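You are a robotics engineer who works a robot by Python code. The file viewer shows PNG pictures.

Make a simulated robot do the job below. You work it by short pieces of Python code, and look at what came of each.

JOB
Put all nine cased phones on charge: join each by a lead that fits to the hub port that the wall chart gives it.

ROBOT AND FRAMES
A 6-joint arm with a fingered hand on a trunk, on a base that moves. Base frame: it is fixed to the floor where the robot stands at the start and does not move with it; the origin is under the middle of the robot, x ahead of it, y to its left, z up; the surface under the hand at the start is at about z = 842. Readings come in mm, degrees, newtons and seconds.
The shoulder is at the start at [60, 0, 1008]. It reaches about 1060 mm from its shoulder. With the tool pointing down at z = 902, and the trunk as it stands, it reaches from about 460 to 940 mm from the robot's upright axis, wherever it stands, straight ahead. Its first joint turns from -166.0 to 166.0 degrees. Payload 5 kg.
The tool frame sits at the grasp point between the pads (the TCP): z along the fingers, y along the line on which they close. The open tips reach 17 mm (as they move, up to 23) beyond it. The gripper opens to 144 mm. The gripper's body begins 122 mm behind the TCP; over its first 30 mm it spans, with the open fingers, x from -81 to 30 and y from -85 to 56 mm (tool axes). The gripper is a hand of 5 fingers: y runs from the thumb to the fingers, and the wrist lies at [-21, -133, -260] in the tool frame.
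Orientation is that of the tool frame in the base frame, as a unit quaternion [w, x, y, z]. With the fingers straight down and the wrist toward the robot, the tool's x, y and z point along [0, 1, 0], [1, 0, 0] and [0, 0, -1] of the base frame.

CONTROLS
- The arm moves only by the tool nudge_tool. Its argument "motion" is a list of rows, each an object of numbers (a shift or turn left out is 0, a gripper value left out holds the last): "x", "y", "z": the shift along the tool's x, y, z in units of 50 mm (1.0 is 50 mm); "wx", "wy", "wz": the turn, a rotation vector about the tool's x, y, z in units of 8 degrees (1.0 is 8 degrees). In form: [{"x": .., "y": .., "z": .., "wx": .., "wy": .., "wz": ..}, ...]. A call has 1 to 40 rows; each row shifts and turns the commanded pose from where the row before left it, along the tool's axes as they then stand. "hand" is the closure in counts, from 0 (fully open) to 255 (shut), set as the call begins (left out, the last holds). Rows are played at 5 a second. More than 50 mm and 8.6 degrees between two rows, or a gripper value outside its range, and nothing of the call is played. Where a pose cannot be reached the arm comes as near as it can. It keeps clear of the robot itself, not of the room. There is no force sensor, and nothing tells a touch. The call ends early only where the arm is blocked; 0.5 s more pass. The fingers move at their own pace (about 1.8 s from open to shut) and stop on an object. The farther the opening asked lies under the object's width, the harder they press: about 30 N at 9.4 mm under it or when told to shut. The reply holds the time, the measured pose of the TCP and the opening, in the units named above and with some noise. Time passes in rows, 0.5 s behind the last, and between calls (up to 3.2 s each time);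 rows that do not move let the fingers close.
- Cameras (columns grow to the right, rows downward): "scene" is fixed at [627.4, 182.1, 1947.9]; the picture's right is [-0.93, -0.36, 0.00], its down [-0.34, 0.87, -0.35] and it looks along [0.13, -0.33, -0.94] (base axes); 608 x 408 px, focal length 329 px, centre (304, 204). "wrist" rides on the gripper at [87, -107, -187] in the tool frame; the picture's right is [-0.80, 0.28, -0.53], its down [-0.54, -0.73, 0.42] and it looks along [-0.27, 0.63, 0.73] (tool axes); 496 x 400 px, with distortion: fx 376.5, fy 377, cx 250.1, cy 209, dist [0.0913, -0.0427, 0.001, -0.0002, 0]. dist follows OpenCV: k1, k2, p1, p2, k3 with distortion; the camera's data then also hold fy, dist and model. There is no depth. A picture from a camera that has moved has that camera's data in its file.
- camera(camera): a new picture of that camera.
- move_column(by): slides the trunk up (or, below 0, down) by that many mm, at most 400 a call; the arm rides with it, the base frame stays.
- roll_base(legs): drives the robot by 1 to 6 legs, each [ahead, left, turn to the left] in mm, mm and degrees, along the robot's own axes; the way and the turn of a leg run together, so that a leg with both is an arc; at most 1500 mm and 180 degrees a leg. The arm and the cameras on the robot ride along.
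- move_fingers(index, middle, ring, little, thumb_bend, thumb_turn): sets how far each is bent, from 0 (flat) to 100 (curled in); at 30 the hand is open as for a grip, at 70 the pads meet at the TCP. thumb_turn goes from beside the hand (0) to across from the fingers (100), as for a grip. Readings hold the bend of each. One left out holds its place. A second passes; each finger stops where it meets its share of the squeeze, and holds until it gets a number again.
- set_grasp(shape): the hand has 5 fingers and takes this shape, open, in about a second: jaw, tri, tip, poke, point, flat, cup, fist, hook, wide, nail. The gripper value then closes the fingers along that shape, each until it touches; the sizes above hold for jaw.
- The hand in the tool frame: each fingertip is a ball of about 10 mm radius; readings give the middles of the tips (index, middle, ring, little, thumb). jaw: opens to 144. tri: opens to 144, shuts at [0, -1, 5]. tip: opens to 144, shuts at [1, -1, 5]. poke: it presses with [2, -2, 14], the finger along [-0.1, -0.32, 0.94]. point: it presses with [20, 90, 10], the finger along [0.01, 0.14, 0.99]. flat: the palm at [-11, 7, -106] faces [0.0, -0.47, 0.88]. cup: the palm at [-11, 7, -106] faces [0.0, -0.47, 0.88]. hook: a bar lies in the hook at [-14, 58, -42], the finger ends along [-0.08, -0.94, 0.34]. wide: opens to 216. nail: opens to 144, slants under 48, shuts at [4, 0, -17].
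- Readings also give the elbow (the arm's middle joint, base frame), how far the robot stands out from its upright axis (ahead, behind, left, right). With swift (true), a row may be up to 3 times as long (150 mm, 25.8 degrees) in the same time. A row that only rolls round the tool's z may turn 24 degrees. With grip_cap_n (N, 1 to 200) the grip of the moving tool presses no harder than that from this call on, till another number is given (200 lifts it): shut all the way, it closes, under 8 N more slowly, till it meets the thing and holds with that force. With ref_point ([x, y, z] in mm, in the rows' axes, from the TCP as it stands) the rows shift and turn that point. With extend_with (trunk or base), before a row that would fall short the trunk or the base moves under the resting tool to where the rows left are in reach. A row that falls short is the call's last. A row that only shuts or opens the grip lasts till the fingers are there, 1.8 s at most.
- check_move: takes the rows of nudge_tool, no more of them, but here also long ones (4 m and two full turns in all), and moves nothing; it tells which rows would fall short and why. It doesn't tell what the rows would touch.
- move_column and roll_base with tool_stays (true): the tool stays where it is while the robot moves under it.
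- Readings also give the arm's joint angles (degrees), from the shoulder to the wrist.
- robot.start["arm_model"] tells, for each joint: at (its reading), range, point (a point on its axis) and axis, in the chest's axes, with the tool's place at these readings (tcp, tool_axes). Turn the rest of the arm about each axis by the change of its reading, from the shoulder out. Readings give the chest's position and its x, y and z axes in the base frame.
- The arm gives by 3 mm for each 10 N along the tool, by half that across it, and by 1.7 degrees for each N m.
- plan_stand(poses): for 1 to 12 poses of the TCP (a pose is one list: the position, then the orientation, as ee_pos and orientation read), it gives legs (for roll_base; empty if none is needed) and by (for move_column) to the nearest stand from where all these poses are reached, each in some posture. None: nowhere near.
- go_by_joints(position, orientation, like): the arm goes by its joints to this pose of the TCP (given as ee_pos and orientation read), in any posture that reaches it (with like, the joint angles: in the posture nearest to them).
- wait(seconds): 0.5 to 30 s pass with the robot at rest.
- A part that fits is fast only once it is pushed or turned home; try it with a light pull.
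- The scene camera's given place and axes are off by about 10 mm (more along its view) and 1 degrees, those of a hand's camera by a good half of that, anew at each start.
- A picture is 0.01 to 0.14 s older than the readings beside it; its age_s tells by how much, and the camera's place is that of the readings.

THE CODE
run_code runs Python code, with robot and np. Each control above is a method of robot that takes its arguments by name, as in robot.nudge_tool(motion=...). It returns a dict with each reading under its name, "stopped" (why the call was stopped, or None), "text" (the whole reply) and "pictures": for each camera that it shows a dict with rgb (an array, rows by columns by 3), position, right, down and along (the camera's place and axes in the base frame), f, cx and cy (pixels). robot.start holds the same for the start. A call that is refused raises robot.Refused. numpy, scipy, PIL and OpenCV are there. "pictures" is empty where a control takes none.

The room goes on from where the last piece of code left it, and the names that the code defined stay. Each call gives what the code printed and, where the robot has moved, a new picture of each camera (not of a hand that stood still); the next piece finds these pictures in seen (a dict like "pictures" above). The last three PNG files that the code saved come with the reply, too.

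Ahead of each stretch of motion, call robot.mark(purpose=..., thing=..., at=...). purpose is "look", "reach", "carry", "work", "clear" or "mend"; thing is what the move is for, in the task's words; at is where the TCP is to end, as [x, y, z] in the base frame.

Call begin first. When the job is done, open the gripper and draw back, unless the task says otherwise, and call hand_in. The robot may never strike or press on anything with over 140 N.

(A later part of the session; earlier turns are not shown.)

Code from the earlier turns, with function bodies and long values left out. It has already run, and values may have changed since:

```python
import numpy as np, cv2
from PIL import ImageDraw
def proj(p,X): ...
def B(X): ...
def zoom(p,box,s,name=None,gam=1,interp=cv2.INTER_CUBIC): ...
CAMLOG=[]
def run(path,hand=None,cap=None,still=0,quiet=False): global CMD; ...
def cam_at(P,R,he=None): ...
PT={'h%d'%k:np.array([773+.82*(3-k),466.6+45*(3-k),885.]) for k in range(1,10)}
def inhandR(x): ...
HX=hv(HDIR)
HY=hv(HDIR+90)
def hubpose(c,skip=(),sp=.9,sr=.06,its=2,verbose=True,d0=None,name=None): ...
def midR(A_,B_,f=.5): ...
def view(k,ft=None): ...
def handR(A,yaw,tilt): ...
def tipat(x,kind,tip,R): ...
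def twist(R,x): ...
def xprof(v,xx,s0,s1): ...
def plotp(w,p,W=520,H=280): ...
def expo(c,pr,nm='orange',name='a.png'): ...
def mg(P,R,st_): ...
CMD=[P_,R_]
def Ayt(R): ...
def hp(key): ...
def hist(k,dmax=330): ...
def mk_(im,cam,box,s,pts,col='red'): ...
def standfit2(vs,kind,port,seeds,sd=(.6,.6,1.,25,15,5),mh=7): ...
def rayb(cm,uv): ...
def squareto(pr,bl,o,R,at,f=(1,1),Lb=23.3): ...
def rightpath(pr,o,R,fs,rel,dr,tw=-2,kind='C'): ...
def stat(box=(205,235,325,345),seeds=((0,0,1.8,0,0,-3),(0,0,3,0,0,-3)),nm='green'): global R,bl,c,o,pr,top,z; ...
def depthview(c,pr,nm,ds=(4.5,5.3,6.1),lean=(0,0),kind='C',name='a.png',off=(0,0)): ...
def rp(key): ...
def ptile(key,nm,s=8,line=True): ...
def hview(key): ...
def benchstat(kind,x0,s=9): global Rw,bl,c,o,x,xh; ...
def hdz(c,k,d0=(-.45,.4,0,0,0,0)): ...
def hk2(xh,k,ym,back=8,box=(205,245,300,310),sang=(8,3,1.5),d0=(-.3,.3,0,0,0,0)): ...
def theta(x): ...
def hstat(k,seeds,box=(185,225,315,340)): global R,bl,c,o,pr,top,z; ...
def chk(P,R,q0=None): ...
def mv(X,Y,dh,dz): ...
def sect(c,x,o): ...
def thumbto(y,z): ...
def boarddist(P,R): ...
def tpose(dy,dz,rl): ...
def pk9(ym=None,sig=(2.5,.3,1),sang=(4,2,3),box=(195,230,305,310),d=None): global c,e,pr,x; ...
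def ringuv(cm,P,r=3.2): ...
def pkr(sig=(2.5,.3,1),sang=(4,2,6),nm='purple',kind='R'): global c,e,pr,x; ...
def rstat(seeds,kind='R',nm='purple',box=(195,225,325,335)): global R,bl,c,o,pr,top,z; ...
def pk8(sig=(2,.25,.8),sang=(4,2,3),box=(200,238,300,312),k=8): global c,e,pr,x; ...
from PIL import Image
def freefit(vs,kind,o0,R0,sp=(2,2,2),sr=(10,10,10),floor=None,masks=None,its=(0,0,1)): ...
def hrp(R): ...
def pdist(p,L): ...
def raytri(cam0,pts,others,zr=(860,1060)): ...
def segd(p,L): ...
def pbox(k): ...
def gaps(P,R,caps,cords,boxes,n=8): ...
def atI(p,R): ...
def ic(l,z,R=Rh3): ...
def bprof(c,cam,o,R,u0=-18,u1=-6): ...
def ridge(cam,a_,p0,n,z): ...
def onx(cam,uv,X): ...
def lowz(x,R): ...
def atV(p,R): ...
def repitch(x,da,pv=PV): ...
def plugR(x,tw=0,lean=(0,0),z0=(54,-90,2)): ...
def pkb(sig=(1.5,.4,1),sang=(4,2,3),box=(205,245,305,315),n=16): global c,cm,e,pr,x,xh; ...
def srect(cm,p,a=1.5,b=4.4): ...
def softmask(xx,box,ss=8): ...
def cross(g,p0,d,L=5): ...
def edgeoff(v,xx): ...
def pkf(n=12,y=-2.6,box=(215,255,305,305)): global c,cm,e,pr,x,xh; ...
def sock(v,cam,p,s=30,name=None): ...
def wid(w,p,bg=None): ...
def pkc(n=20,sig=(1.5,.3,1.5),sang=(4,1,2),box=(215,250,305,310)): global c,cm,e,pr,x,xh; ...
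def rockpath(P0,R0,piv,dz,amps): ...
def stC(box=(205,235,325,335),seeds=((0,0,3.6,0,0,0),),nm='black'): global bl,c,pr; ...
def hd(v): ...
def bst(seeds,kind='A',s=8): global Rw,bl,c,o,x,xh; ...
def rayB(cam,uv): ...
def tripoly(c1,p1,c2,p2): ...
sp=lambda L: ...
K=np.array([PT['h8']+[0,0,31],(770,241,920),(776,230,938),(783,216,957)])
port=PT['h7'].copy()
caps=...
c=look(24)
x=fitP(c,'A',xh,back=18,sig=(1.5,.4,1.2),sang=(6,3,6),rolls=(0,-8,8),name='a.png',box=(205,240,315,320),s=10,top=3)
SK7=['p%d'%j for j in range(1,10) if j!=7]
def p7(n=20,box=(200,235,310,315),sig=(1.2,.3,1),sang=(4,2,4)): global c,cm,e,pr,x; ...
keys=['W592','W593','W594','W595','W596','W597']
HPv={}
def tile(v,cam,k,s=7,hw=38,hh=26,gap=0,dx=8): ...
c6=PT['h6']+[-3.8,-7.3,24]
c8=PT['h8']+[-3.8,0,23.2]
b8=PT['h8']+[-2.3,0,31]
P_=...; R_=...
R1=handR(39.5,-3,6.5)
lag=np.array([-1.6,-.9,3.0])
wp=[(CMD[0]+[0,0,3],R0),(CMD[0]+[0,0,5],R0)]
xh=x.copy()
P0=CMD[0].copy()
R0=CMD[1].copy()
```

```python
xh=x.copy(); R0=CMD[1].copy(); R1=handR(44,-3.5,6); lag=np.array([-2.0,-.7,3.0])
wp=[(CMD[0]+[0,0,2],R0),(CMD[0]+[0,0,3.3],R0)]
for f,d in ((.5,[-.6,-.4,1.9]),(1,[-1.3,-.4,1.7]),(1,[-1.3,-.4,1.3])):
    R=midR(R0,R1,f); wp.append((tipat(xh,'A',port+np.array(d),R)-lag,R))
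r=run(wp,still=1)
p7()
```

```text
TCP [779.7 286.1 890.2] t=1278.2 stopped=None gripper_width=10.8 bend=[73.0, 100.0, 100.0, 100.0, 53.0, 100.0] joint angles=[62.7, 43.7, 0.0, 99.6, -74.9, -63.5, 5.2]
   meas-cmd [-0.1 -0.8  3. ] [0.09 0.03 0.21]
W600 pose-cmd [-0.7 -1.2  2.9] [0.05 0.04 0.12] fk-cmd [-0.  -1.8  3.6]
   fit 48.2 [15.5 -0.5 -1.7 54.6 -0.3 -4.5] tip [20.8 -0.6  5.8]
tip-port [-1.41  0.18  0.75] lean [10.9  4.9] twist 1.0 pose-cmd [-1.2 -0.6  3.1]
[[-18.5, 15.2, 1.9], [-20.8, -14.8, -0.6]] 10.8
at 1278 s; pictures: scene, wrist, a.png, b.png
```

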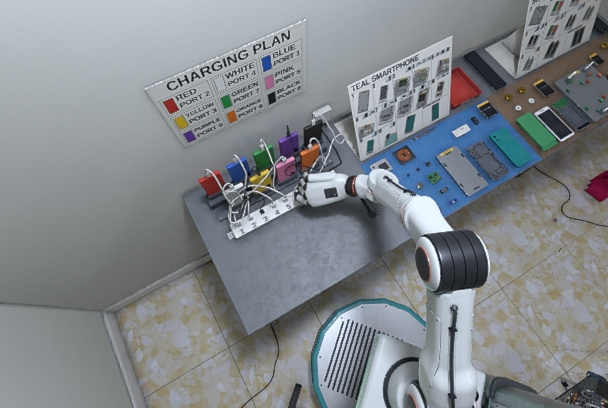

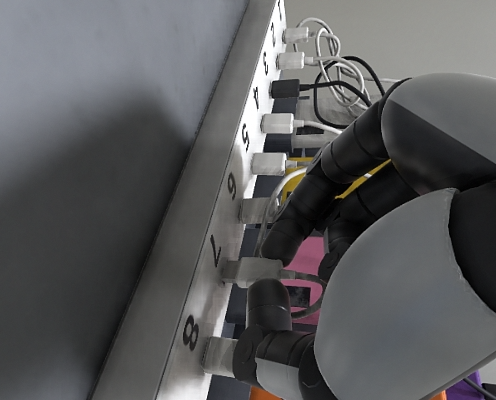

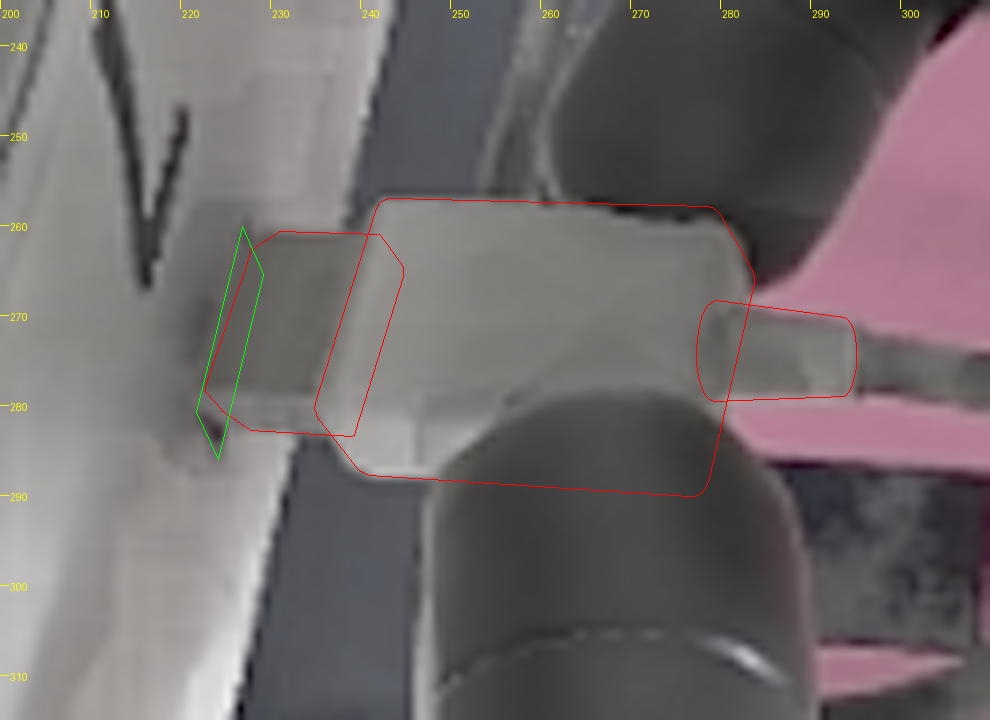

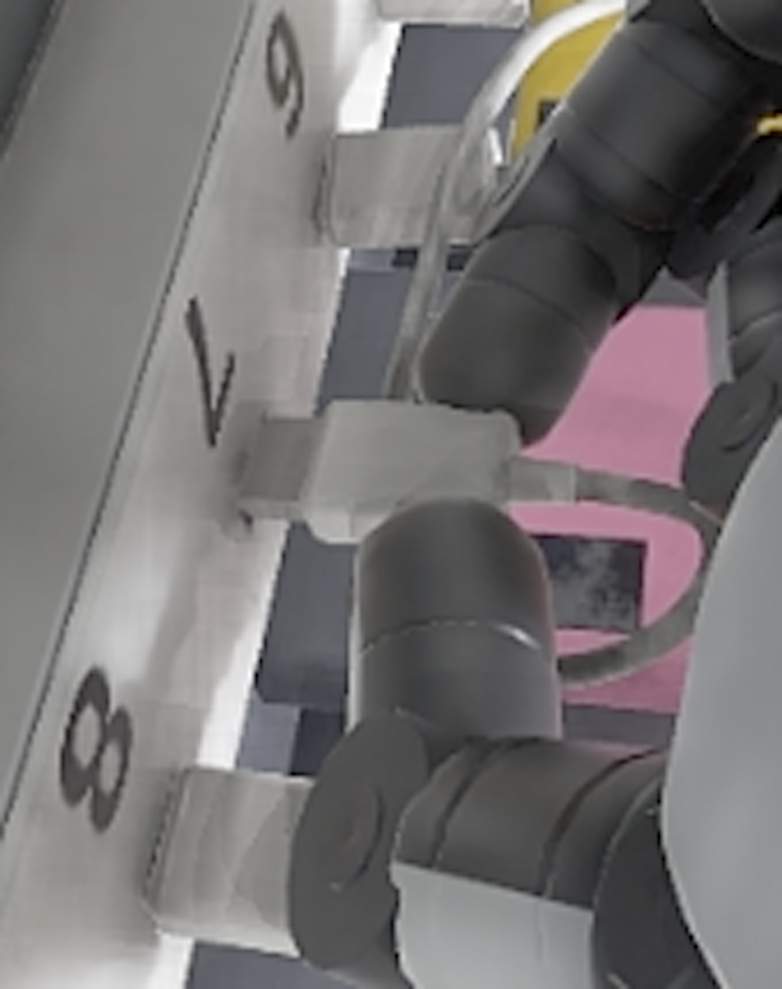

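```python
xh=x.copy(); P0=CMD[0].copy(); R0=CMD[1].copy()
r=run([(P0+d,R0) for d in np.array([[.1,-.6,-.2],[.1,-1,-.6],[.1,-1,-1.5],[.2,-1,-2.6],[.4,-1,-4]])],still=1)
p7()
```

```text
TCP [778.5 286.5 889.2] t=1279.5 stopped=None gripper_width=10.9 bend=[73.0, 100.0, 100.0, 100.0, 53.0, 100.0] joint angles=[62.7, 43.9, 0.0, 99.5, -74.9, -63.5, 5.0]
   meas-cmd [-1.7  0.6  6. ] [-0.12 -0.03  0.12]
W601 pose-cmd [-1.3  0.1  5.5] [-0.05 -0.06  0.07] fk-cmd [-0.3 -0.9  6.1]
   fit 41.2 [14.7 -0.5 -2.7 55.7 -0.6 -4.1] tip [19.9 -0.6  4.9]
tip-port [-1.59 -0.48  0.78] lean [12.1  4.4] twist 0.5 pose-cmd [-1.8 -0.   5.9]
[[-17.5, 15.4, 1.9], [-20.1, -14.7, -0.2]] 10.9
at 1280 s; pictures: scene, wrist, a.png, b.png
```

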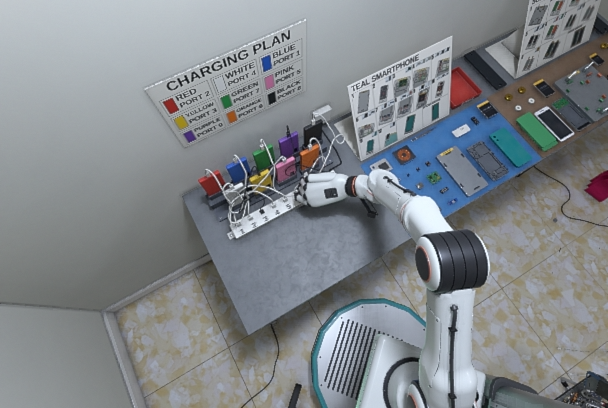

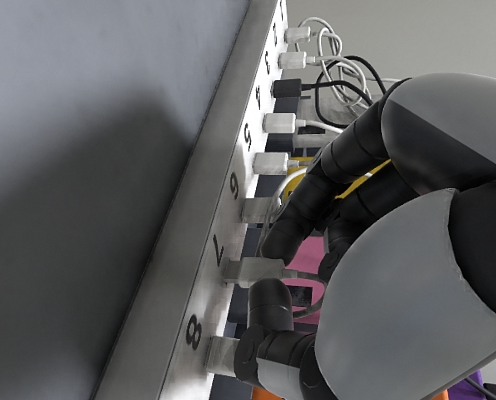

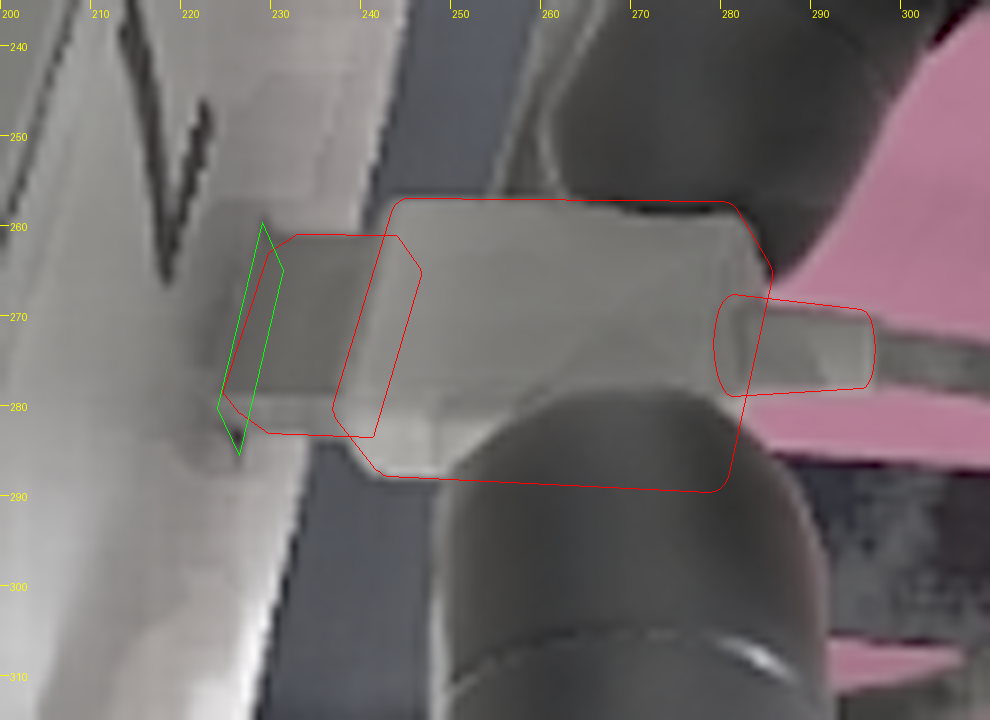

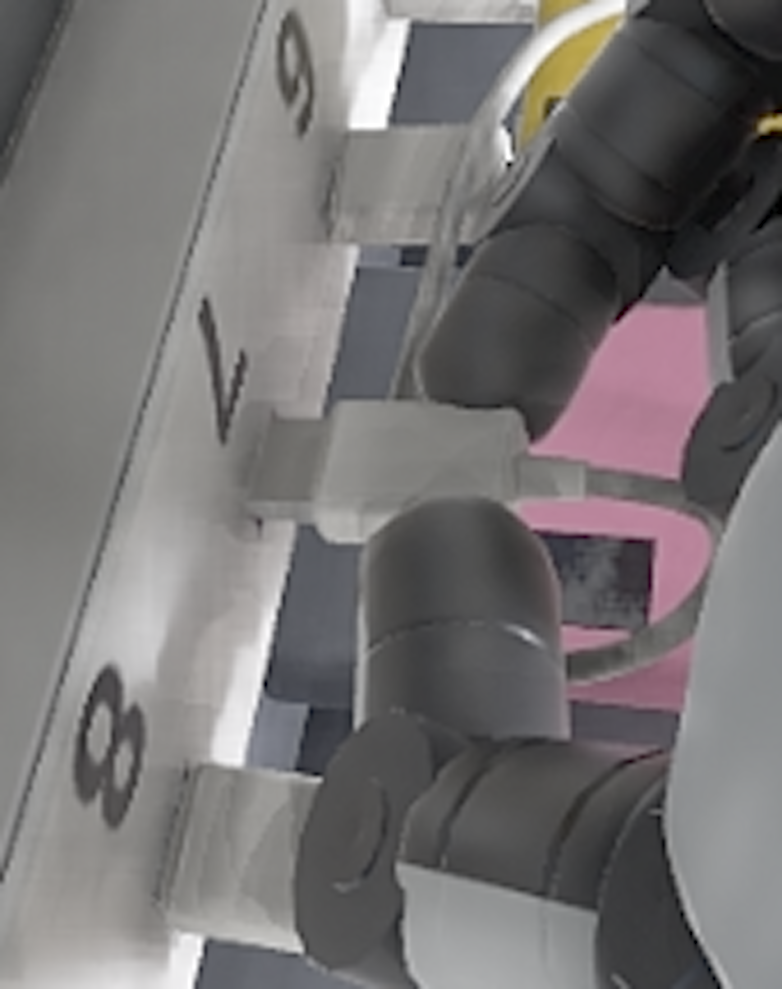

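```python
ims=[]
for k_ in ('W583','W587','W590','W592'):
    v=view(k_); p_=hubpose(v,skip=SK7,verbose=False); cam=cam_at(*p_)
    s=28; xs=np.arange(6,-6,-1/s); ys=np.arange(9.5,-9.5,-1/s); Y,X=np.meshgrid(ys,xs); uv=proj(cam,B(port+X[...,None]*HX+Y[...,None]*HY)).astype(np.float32)-.5
    a=cv2.remap(v['f32'].astype(np.float32),uv[...,0],uv[...,1],cv2.INTER_CUBIC); im=Image.fromarray((255*np.clip(a/255,0,1)**.55).astype(np.uint8)); d=ImageDraw.Draw(im)
    for k in range(-9,10): d.line([((9.5-k)*s,0),((9.5-k)*s,8)],fill='red')
    for k in range(-5,6): d.line([(0,(6-k)*s),(8,(6-k)*s)],fill='red')
    d.rectangle([(9.5-6)*s,(6-2.25)*s,(9.5+6)*s,(6+2.25)*s],outline='lime'); ims.append(im)
w,h=ims[0].size; im=Image.new('RGB',(w*2,h*2)); [im.paste(t_,((i%2)*w,(i//2)*h)) for i,t_ in enumerate(ims)]; im.save('a.png')
zoom(c,(212,252,252,292),24,name='b.png',gam=1)
v=c['f32'][252:292,212:252].mean(2); a=np.clip((v-np.percentile(v,1))/(np.percentile(v,80)-np.percentile(v,1)),0,1); Image.fromarray((a*255).astype(np.uint8)).resize((960,960),Image.BICUBIC).save('b.png')
```

```text
at 1280 s; pictures: a.png, b.png
```

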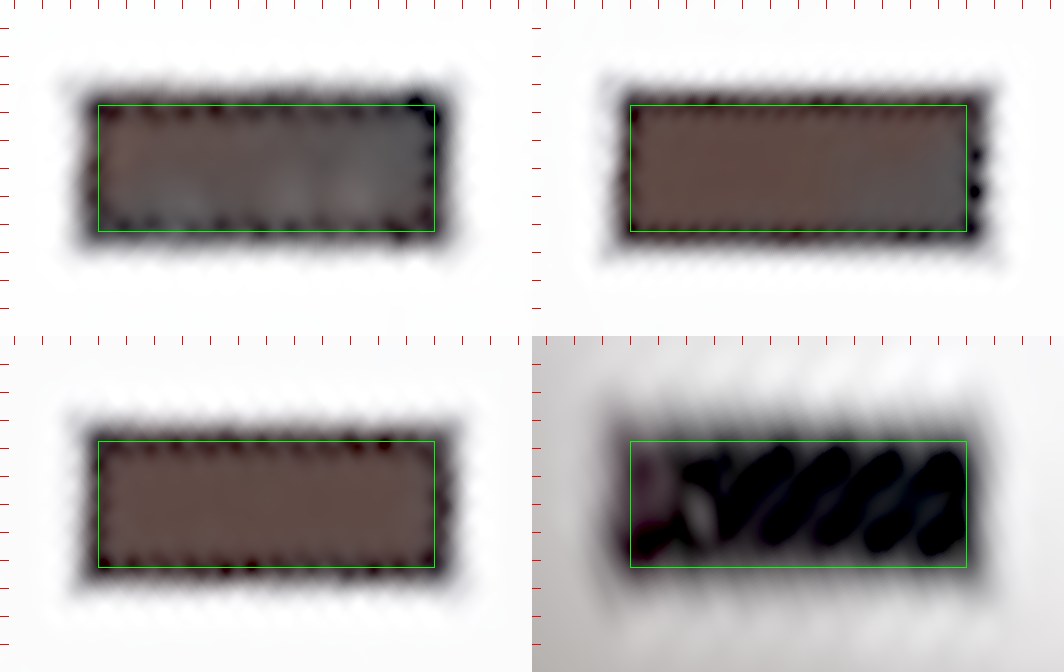

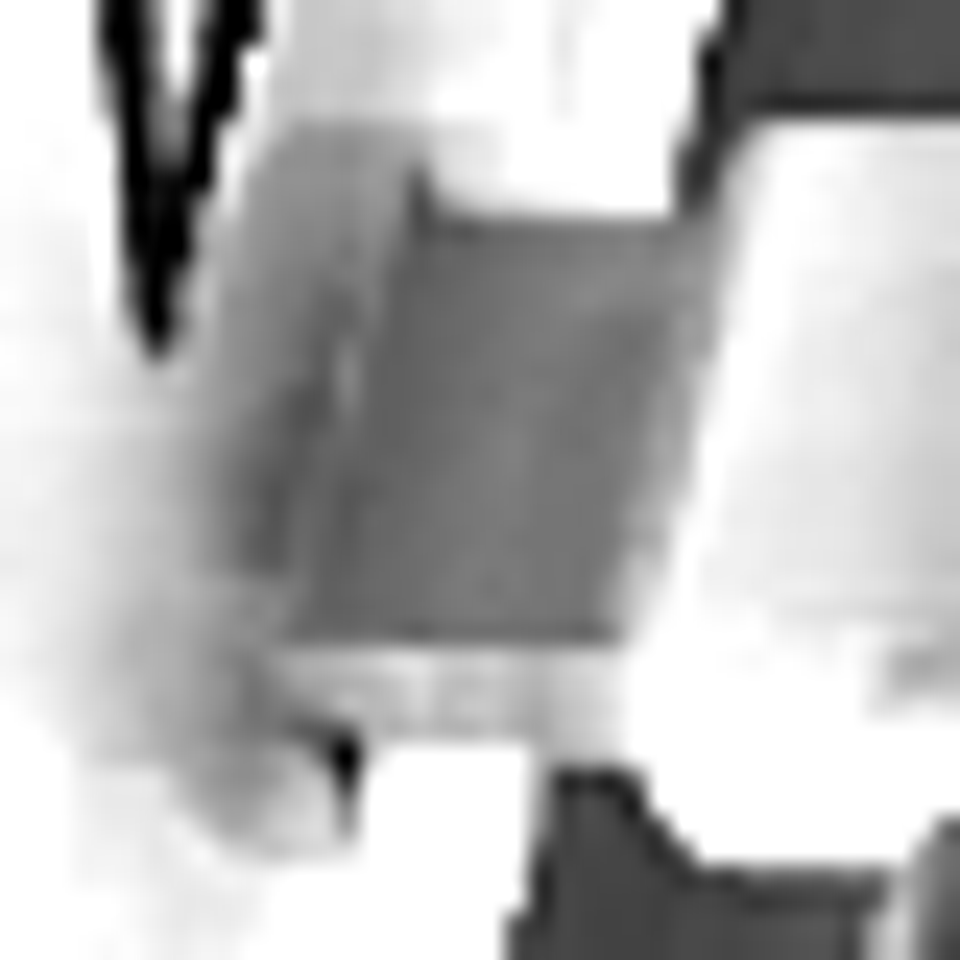

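```python
xh=x.copy(); P0=CMD[0].copy(); R0=CMD[1].copy()
r=run([(P0+d,R0) for d in np.array([[.4,.1,.3],[.8,.2,.4],[1.2,.3,.4],[1.6,.3,.3],[1.9,.3,0]])],still=1)
p7()
```

```text
TCP [779.3 285.2 888.8] t=1280.8 stopped=None gripper_width=11.0 bend=[73.0, 100.0, 100.0, 100.0, 53.0, 100.0] joint angles=[62.6, 44.0, 0.0, 99.3, -74.9, -63.3, 5.1]
   meas-cmd [-2.8 -1.1  5.6] [-0.06 -0.05 -0.02]
W602 pose-cmd [-2.2 -1.4  6.1] [-0.03 -0.1  -0.07] fk-cmd [-0.8 -1.2  5.9]
   fit 40.1 [15.  -0.4 -3.1 53.9 -0.5 -4.1] tip [20.4 -0.5  4.3]
tip-port [-1.43 -0.45  0.93] lean [10.3  4.6] twist 0.4 pose-cmd [-2.8 -0.4  6. ]
[[-17.3, 15.3, 1.8], [-20.0, -14.6, -0.4]] 11.0
at 1281 s; pictures: scene, wrist, a.png, b.png
```

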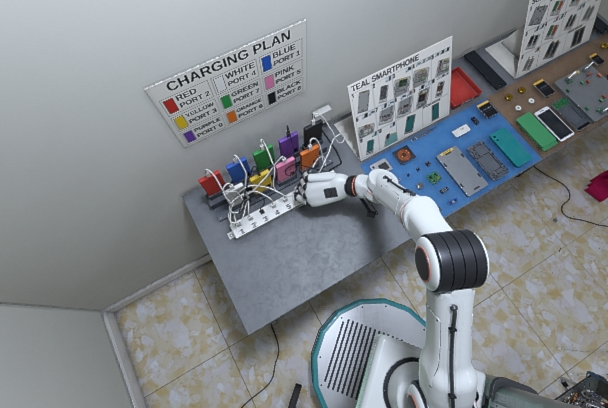

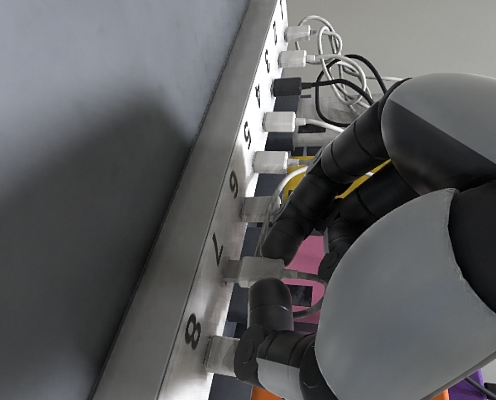

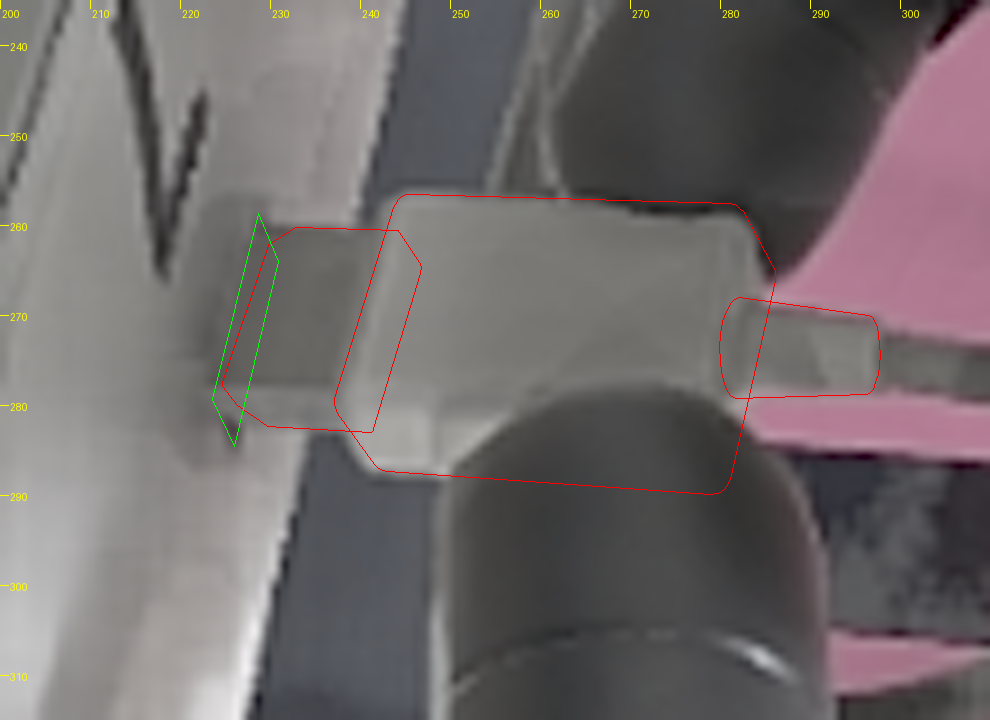

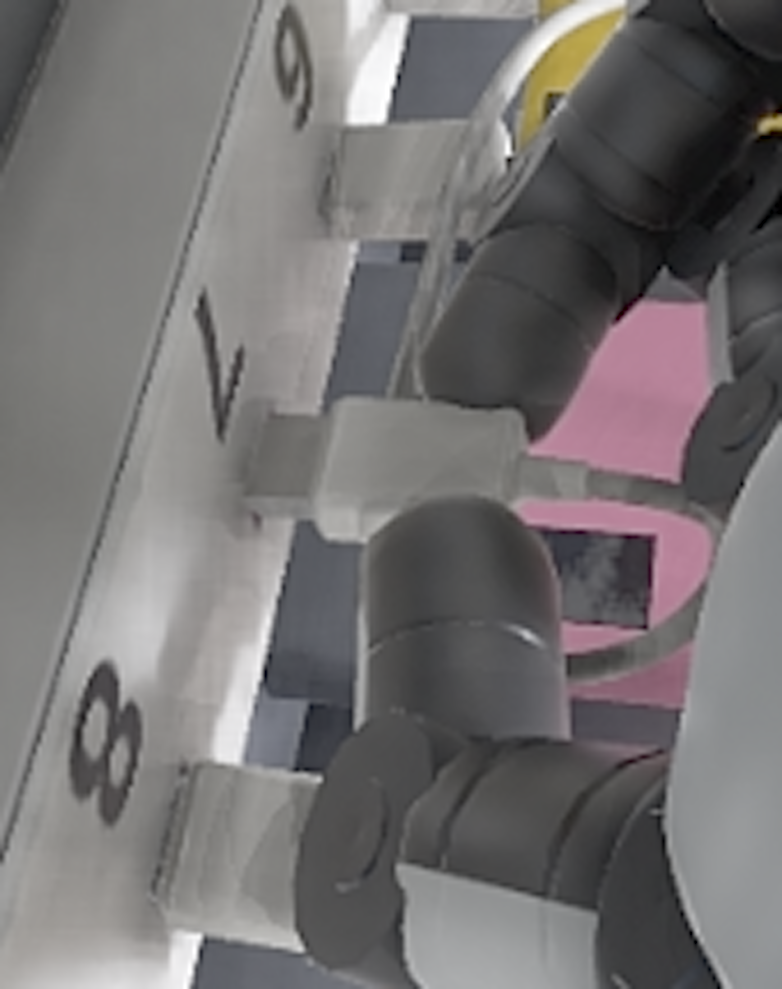

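```python
xh=x.copy(); P0=CMD[0].copy(); R0=CMD[1].copy()
r=run([(P0+d,R0) for d in np.array([[-.3,0,1.8],[-.6,.1,3.4],[-.7,.2,4.4]])],still=1)
p7(n=30)
```

```text
TCP [779.7 285.6 890.2] t=1281.7 stopped=None gripper_width=10.4 bend=[73.0, 100.0, 100.0, 100.0, 53.0, 100.0] joint angles=[62.7, 43.7, 0.0, 99.4, -75.0, -63.5, 5.4]
   meas-cmd [-1.7 -0.8  2.6] [0.13 0.05 0.11]
W603 pose-cmd [-2.3 -1.4  2.5] [0.14 0.   0.03] fk-cmd [-0.5 -1.8  4.3]
   fit 46.3 [15.6 -0.5 -1.9 54.2 -0.5 -3.3] tip [20.9 -0.6  5.5]
tip-port [-1.06 -0.3   0.72] lean [10.6  4.7] twist -0.3 pose-cmd [-2.2 -0.5  2.6]
[[-18.6, 15.1, 1.4], [-21.3, -15.5, -1.8]] 10.4
at 1282 s; pictures: scene, wrist, a.png, b.png
```

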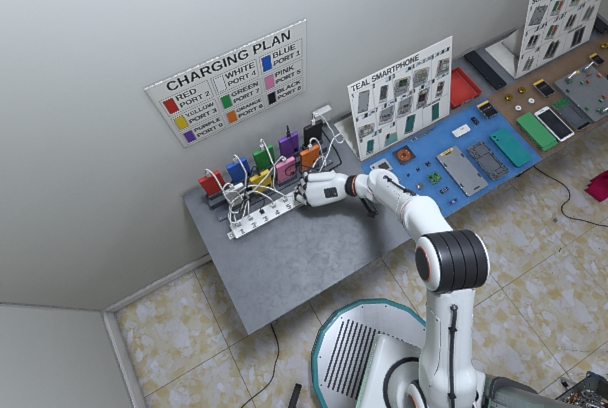

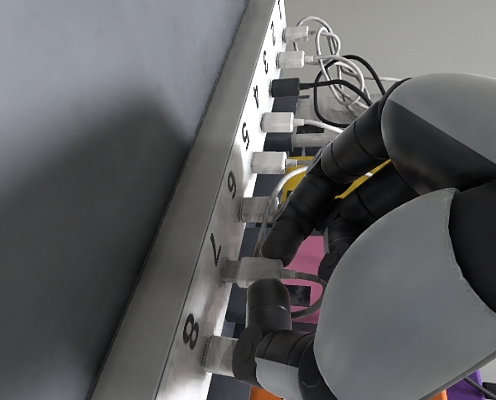

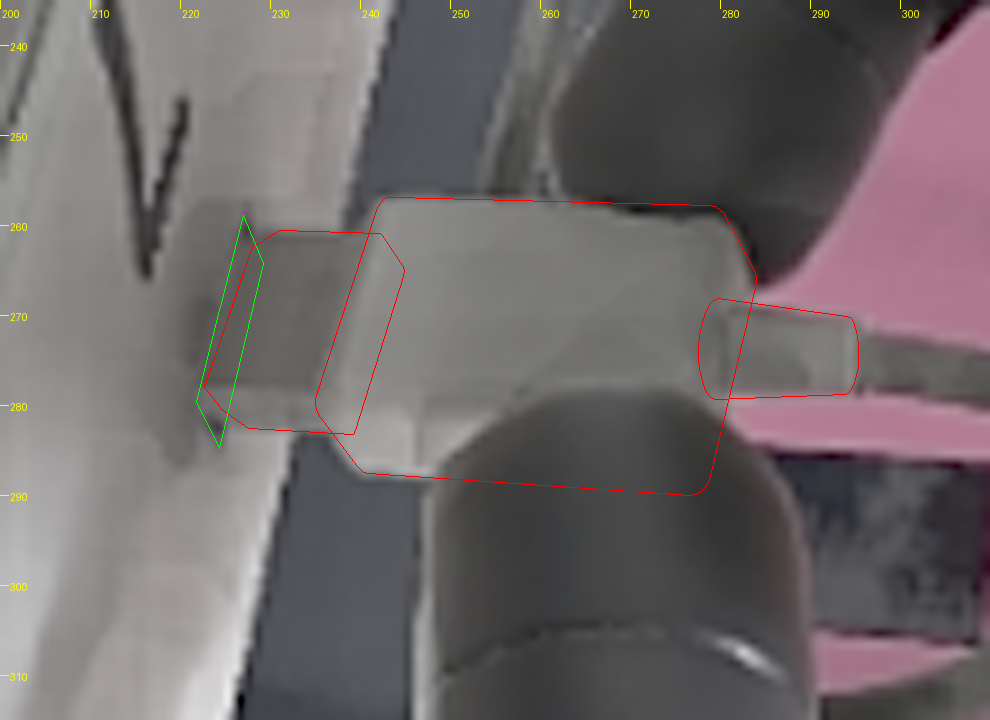

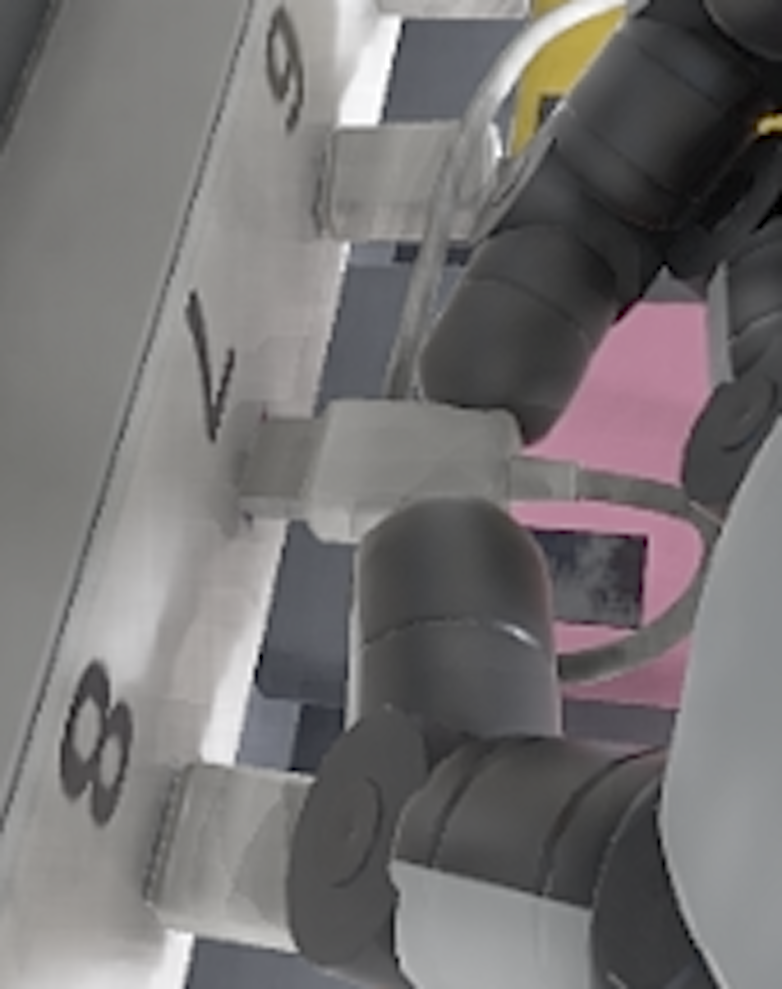

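```python
xh=x.copy(); P0=CMD[0].copy(); R0=CMD[1].copy()
r=run([(P0+d,R0) for d in np.array([[.4,.1,.3],[.8,.2,.3],[.9,.2,-.3],[.9,.2,-1.3],[.9,.2,-2.4],[1,.2,-3.5]])],still=1)
p7()
```

```text
TCP [779.3 286.8 889.3] t=1283.3 stopped=None gripper_width=10.4 bend=[73.0, 100.0, 100.0, 100.0, 53.0, 100.0] joint angles=[62.5, 43.9, 0.0, 99.4, -74.9, -63.2, 5.0]
   meas-cmd [-3.1  0.1  5.2] [-0.07 -0.17  0.09]
W604 pose-cmd [-2.5 -0.9  4.8] [-0.1  -0.18  0.06] fk-cmd [-1.2 -0.6  5.4]
   fit 45.4 [14.5 -0.7 -1.8 57.1 -1.1 -3.9] tip [19.5 -0.9  5.9]
tip-port [ 1.52 -0.3   0.63] lean [13.5  3.6] twist 0.1 pose-cmd [-2.  -0.2  5.3]
[[-18.2, 15.4, 1.5], [-21.1, -15.3, -1.1]] 10.4
at 1283 s; pictures: scene, wrist, a.png, b.png
```

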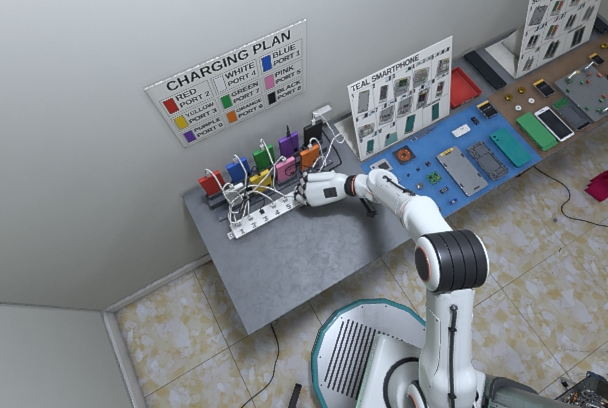

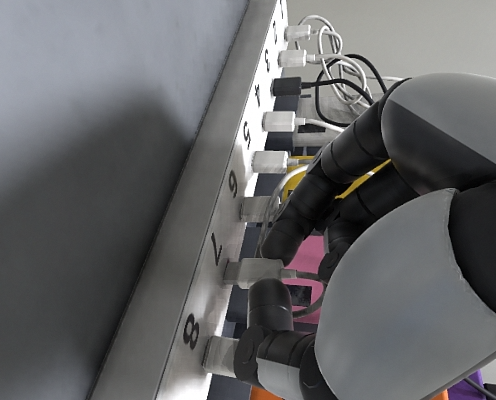

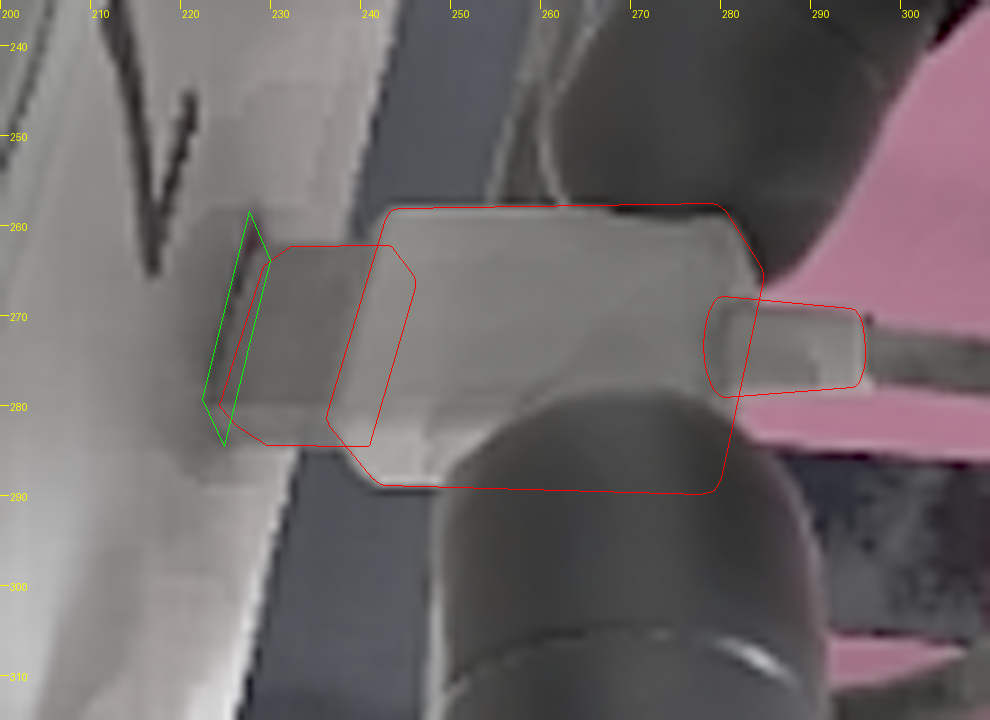

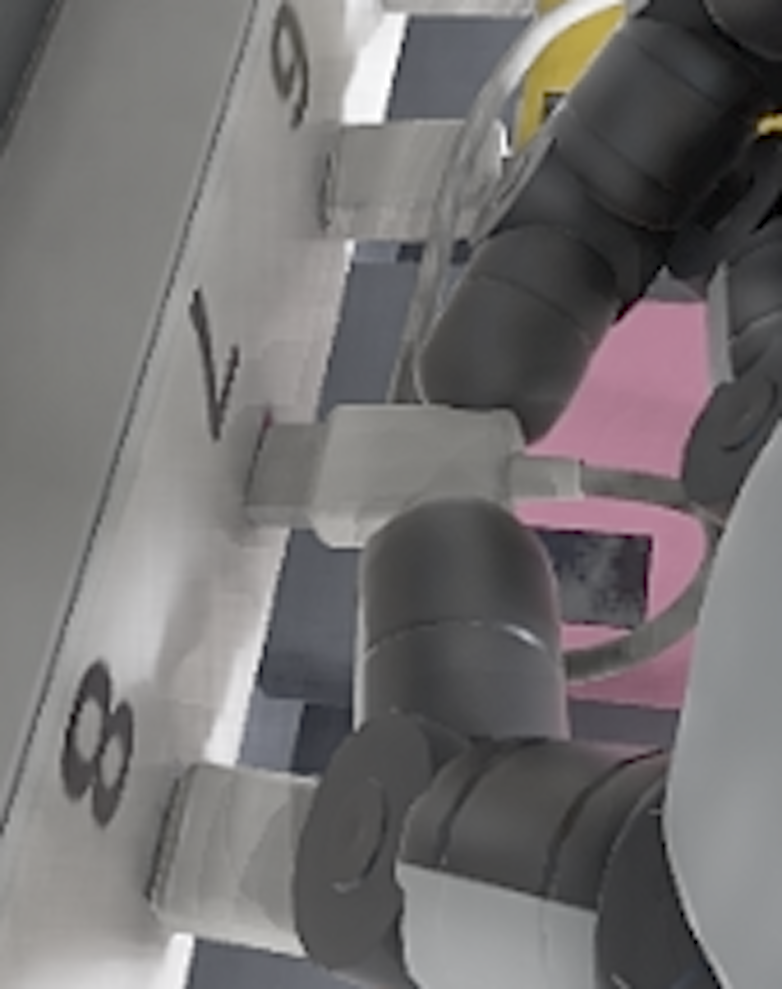

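```python
def facew(v,xx,s0,s1):
    w,p=xprof(v,xx,s0,s1); return w,p
ims=[]
for k_,xx in (('W590',[16.5,-.9,-2.6,51.1,-1.3,-2.7]),('W592',[16.7,-.9,-2.7,49.4,-1.5,-2.9]),('W601',[14.7,-.5,-2.7,55.7,-.6,-4.1])):
    xx=np.array(xx); v=view(k_); print(k_,theta(xx))
    for s0,s1 in ((3.5,6),(-5.5,-2.5)):
        w,p=xprof(v,xx,s0,s1); g=p.mean(1); p2=(p-g.min())/(g.max()-g.min())*230+10; ims.append(plotp(w,p2))
        dg=np.linalg.norm(np.gradient(p,axis=0),axis=1); pk=[(round(w[i],2),round(dg[i],1)) for i in range(2,len(w)-2) if dg[i]==dg[max(0,i-6):i+7].max() and dg[i]>.2*dg.max()]; print('  ',pk)
im=Image.new('RGB',(1040,840)); [im.paste(t_,((i%2)*520,(i//2)*280)) for i,t_ in enumerate(ims)]; im.save('a.png')
for th in (26,28,30,32,34,36):
    a=np.radians(th); print(th,'shell sharp',round(6*np.cos(a)+2.25*np.sin(a),2),round(6*np.cos(a)-2.25*np.sin(a),2),'round',round(5.5*np.cos(a)+1.75*np.sin(a)+.5,2),round(5.5*np.cos(a)-1.75*np.sin(a)+.5*np.sin(np.pi/4-a),2),'body',round(6.7*np.cos(a)+3.05*np.sin(a)+1.1,2),round(6.7*np.cos(a)-3.05*np.sin(a)+1.1*np.sin(np.pi/4-a),2))
```

```text
W590 30.6
   [(np.float64(-6.2), np.float64(7.5)), (np.float64(4.1), np.float64(4.6)), (np.float64(6.3), np.float64(5.8)), (np.float64(9.0), np.float64(5.4))]
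   [(np.float64(-8.5), np.float64(27.3)), (np.float64(3.4), np.float64(8.2)), (np.float64(4.6), np.float64(17.0)), (np.float64(5.6), np.float64(13.4)), (np.float64(8.6), np.float64(12.0))]
W592 30.1
   [(np.float64(-6.4), np.float64(5.6)), (np.float64(4.1), np.float64(3.4)), (np.float64(6.5), np.float64(5.2))]
   [(np.float64(-8.6), np.float64(7.3)), (np.float64(4.0), np.float64(1.8)), (np.float64(8.7), np.float64(9.0))]
W601 30.1
   [(np.float64(-6.3), np.float64(11.1)), (np.float64(3.9), np.float64(8.3)), (np.float64(6.8), np.float64(4.5)), (np.float64(8.7), np.float64(2.4))]
   [(np.float64(-8.6), np.float64(17.0)), (np.float64(5.3), np.float64(5.9)), (np.float64(7.4), np.float64(3.9)), (np.float64(8.7), np.float64(19.2))]
26 shell sharp 6.38 4.41 round 6.21 4.34 body 8.46 5.04
28 shell sharp 6.35 4.24 round 6.18 4.18 body 8.45 4.81
30 shell sharp 6.32 4.07 round 6.14 4.02 body 8.43 4.56
32 shell sharp 6.28 3.9 round 6.09 3.85 body 8.4 4.31
34 shell sharp 6.23 3.72 round 6.04 3.68 body 8.36 4.06
36 shell sharp 6.18 3.53 round 5.98 3.5 body 8.31 3.8
at 1283 s; pictures: a.png
```

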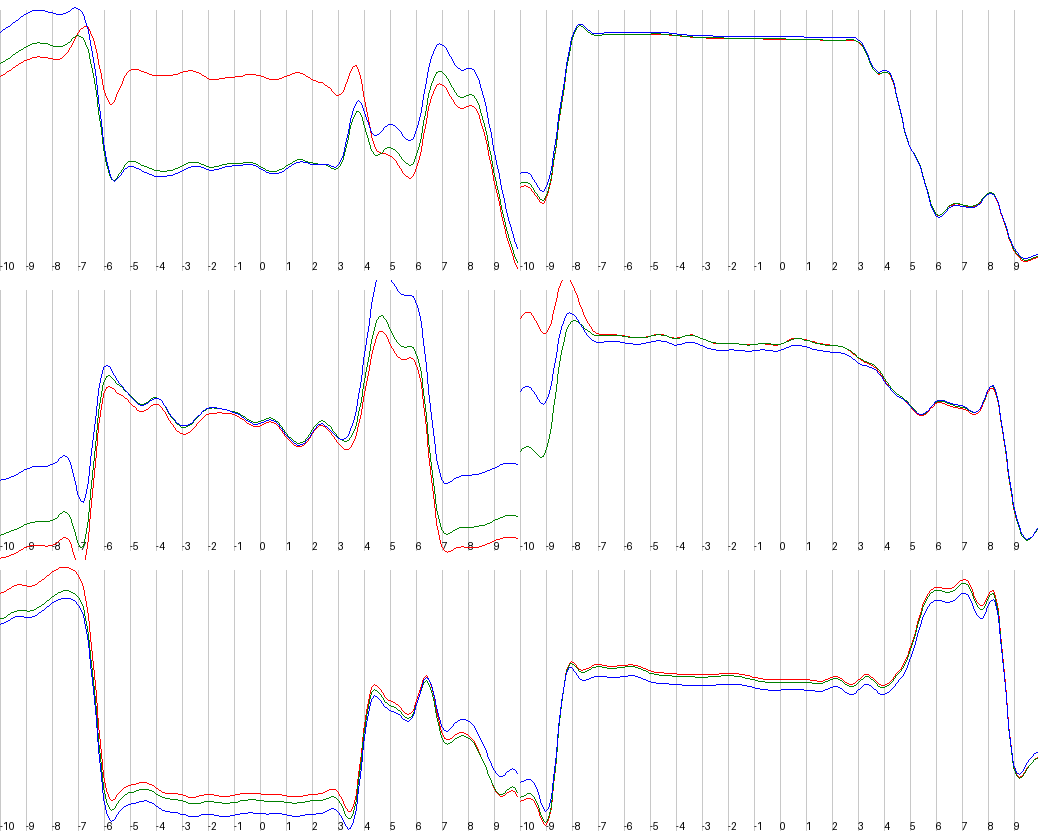

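```python
xh=np.array([15.4,-.5,-1.8,55,-.5,-3.]); R0=CMD[1].copy(); R1=handR(43,-2.5,5.2); lag=np.array([-1.7,-.6,2.8])
wp=[(CMD[0]+[0,0,2.5],R0),(CMD[0]+[-.5,0,4.2],R0)]
for f,d in ((.6,[-.9,-.45,2.8]),(1,[-.9,-.45,2.6]),(1,[-.9,-.45,2.0])):
    R=midR(R0,R1,f); wp.append((tipat(xh,'A',port+np.array(d),R)-lag,R))
r=run(wp,still=1)
p7(n=30,sang=(4,1.5,1.5))
```

```text
TCP [778.9 286.9 890.9] t=1284.5 stopped=None gripper_width=10.4 bend=[73.0, 100.0, 100.0, 100.0, 53.0, 100.0] joint angles=[62.7, 43.6, 0.0, 99.7, -75.0, -63.8, 4.1]
   meas-cmd [-1.5  0.   2.1] [ 0.29  0.07 -0.07]
W605 pose-cmd [-1.3 -1.1  2.7] [ 0.33  0.08 -0.12] fk-cmd [-0.8 -0.8  3.3]
   fit 48.6 [15.7 -0.6 -1.9 53.8 -0.6 -3. ] tip [21.2 -0.7  5.5]
tip-port [-1.59  0.08  1.77] lean [10.9  4.2] twist 0.2 pose-cmd [-1.9 -0.1  2.8]
[[-18.8, 15.1, 1.3], [-21.3, -15.7, -1.8]] 10.4
at 1285 s; pictures: scene, wrist, a.png, b.png
```

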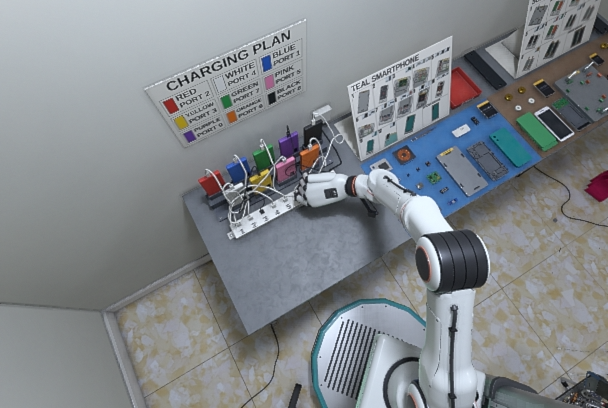

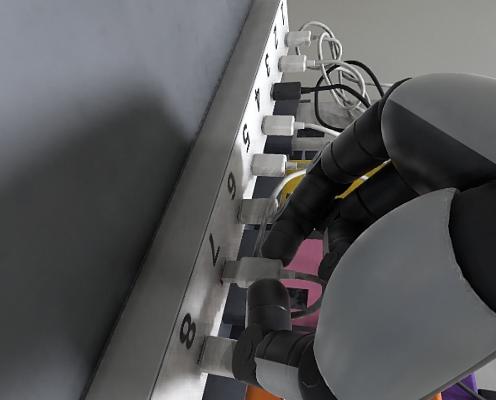

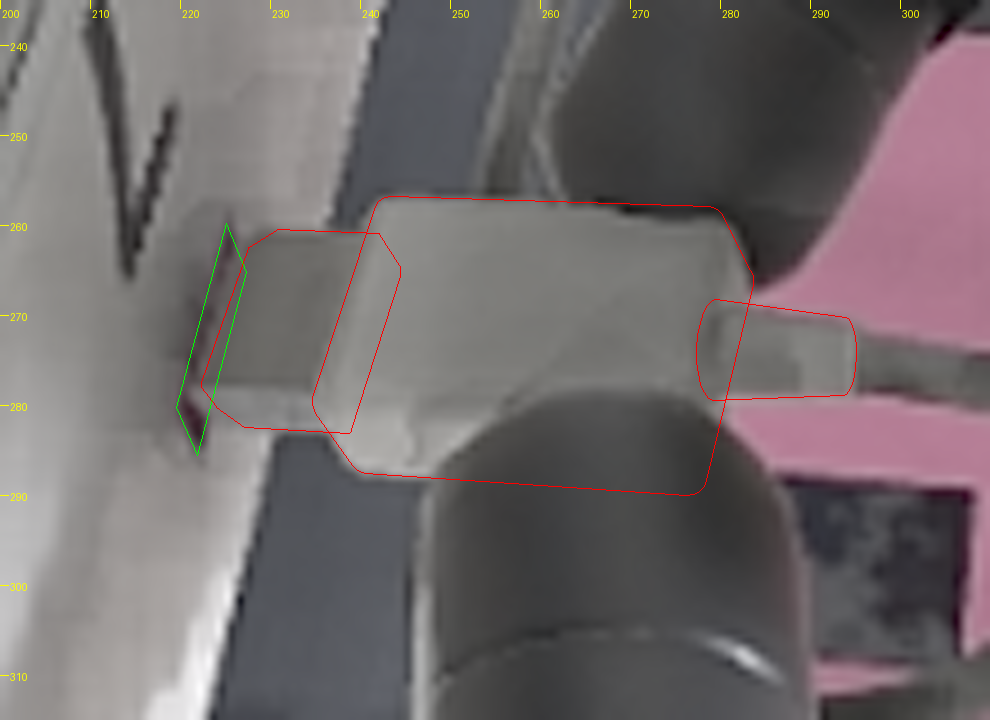

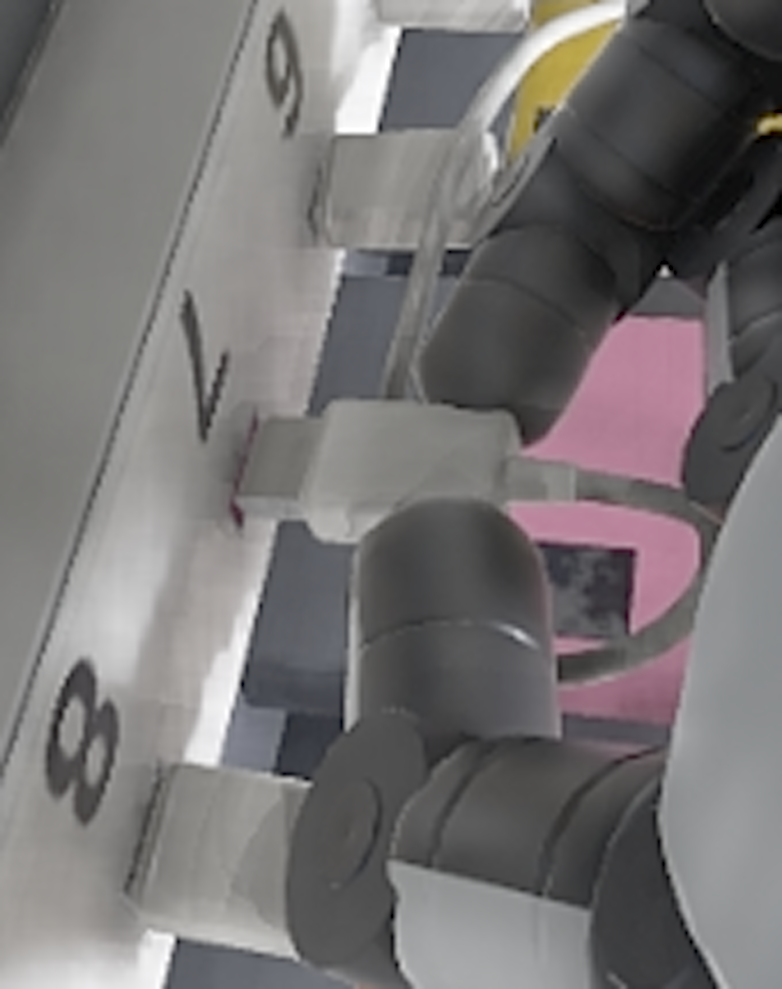

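```python
xh=x.copy(); P0=CMD[0].copy(); R0=CMD[1].copy()
r=run([(P0+d,R0) for d in np.array([[.55,-.45,-.2],[.6,-.5,-.8],[.6,-.5,-1.6]])],still=1)
p7(n=30,sang=(4,1.5,1.5))
```

```text
TCP [779.6 285.8 890.2] t=1285.4 stopped=None gripper_width=10.4 bend=[73.0, 100.0, 100.0, 100.0, 53.0, 100.0] joint angles=[62.6, 43.7, 0.0, 99.6, -75.0, -63.6, 3.9]
   meas-cmd [-1.4 -0.6  3. ] [ 0.29  0.07 -0.07]
W606 pose-cmd [-0.8 -0.5  3.3] [ 0.28  0.07 -0.06] fk-cmd [-0.5 -0.1  4.2]
   fit 48.1 [15.3 -0.5 -1.9 54.7 -0.4 -3.1] tip [20.7 -0.6  5.6]
tip-port [-0.45  0.11  0.9 ] lean [11.8  4.2] twist 0.4 pose-cmd [-1.8  0.4  3.2]
[[-18.5, 15.1, 1.2], [-21.4, -15.5, -1.5]] 10.4
at 1285 s; pictures: scene, wrist, a.png, b.png
```

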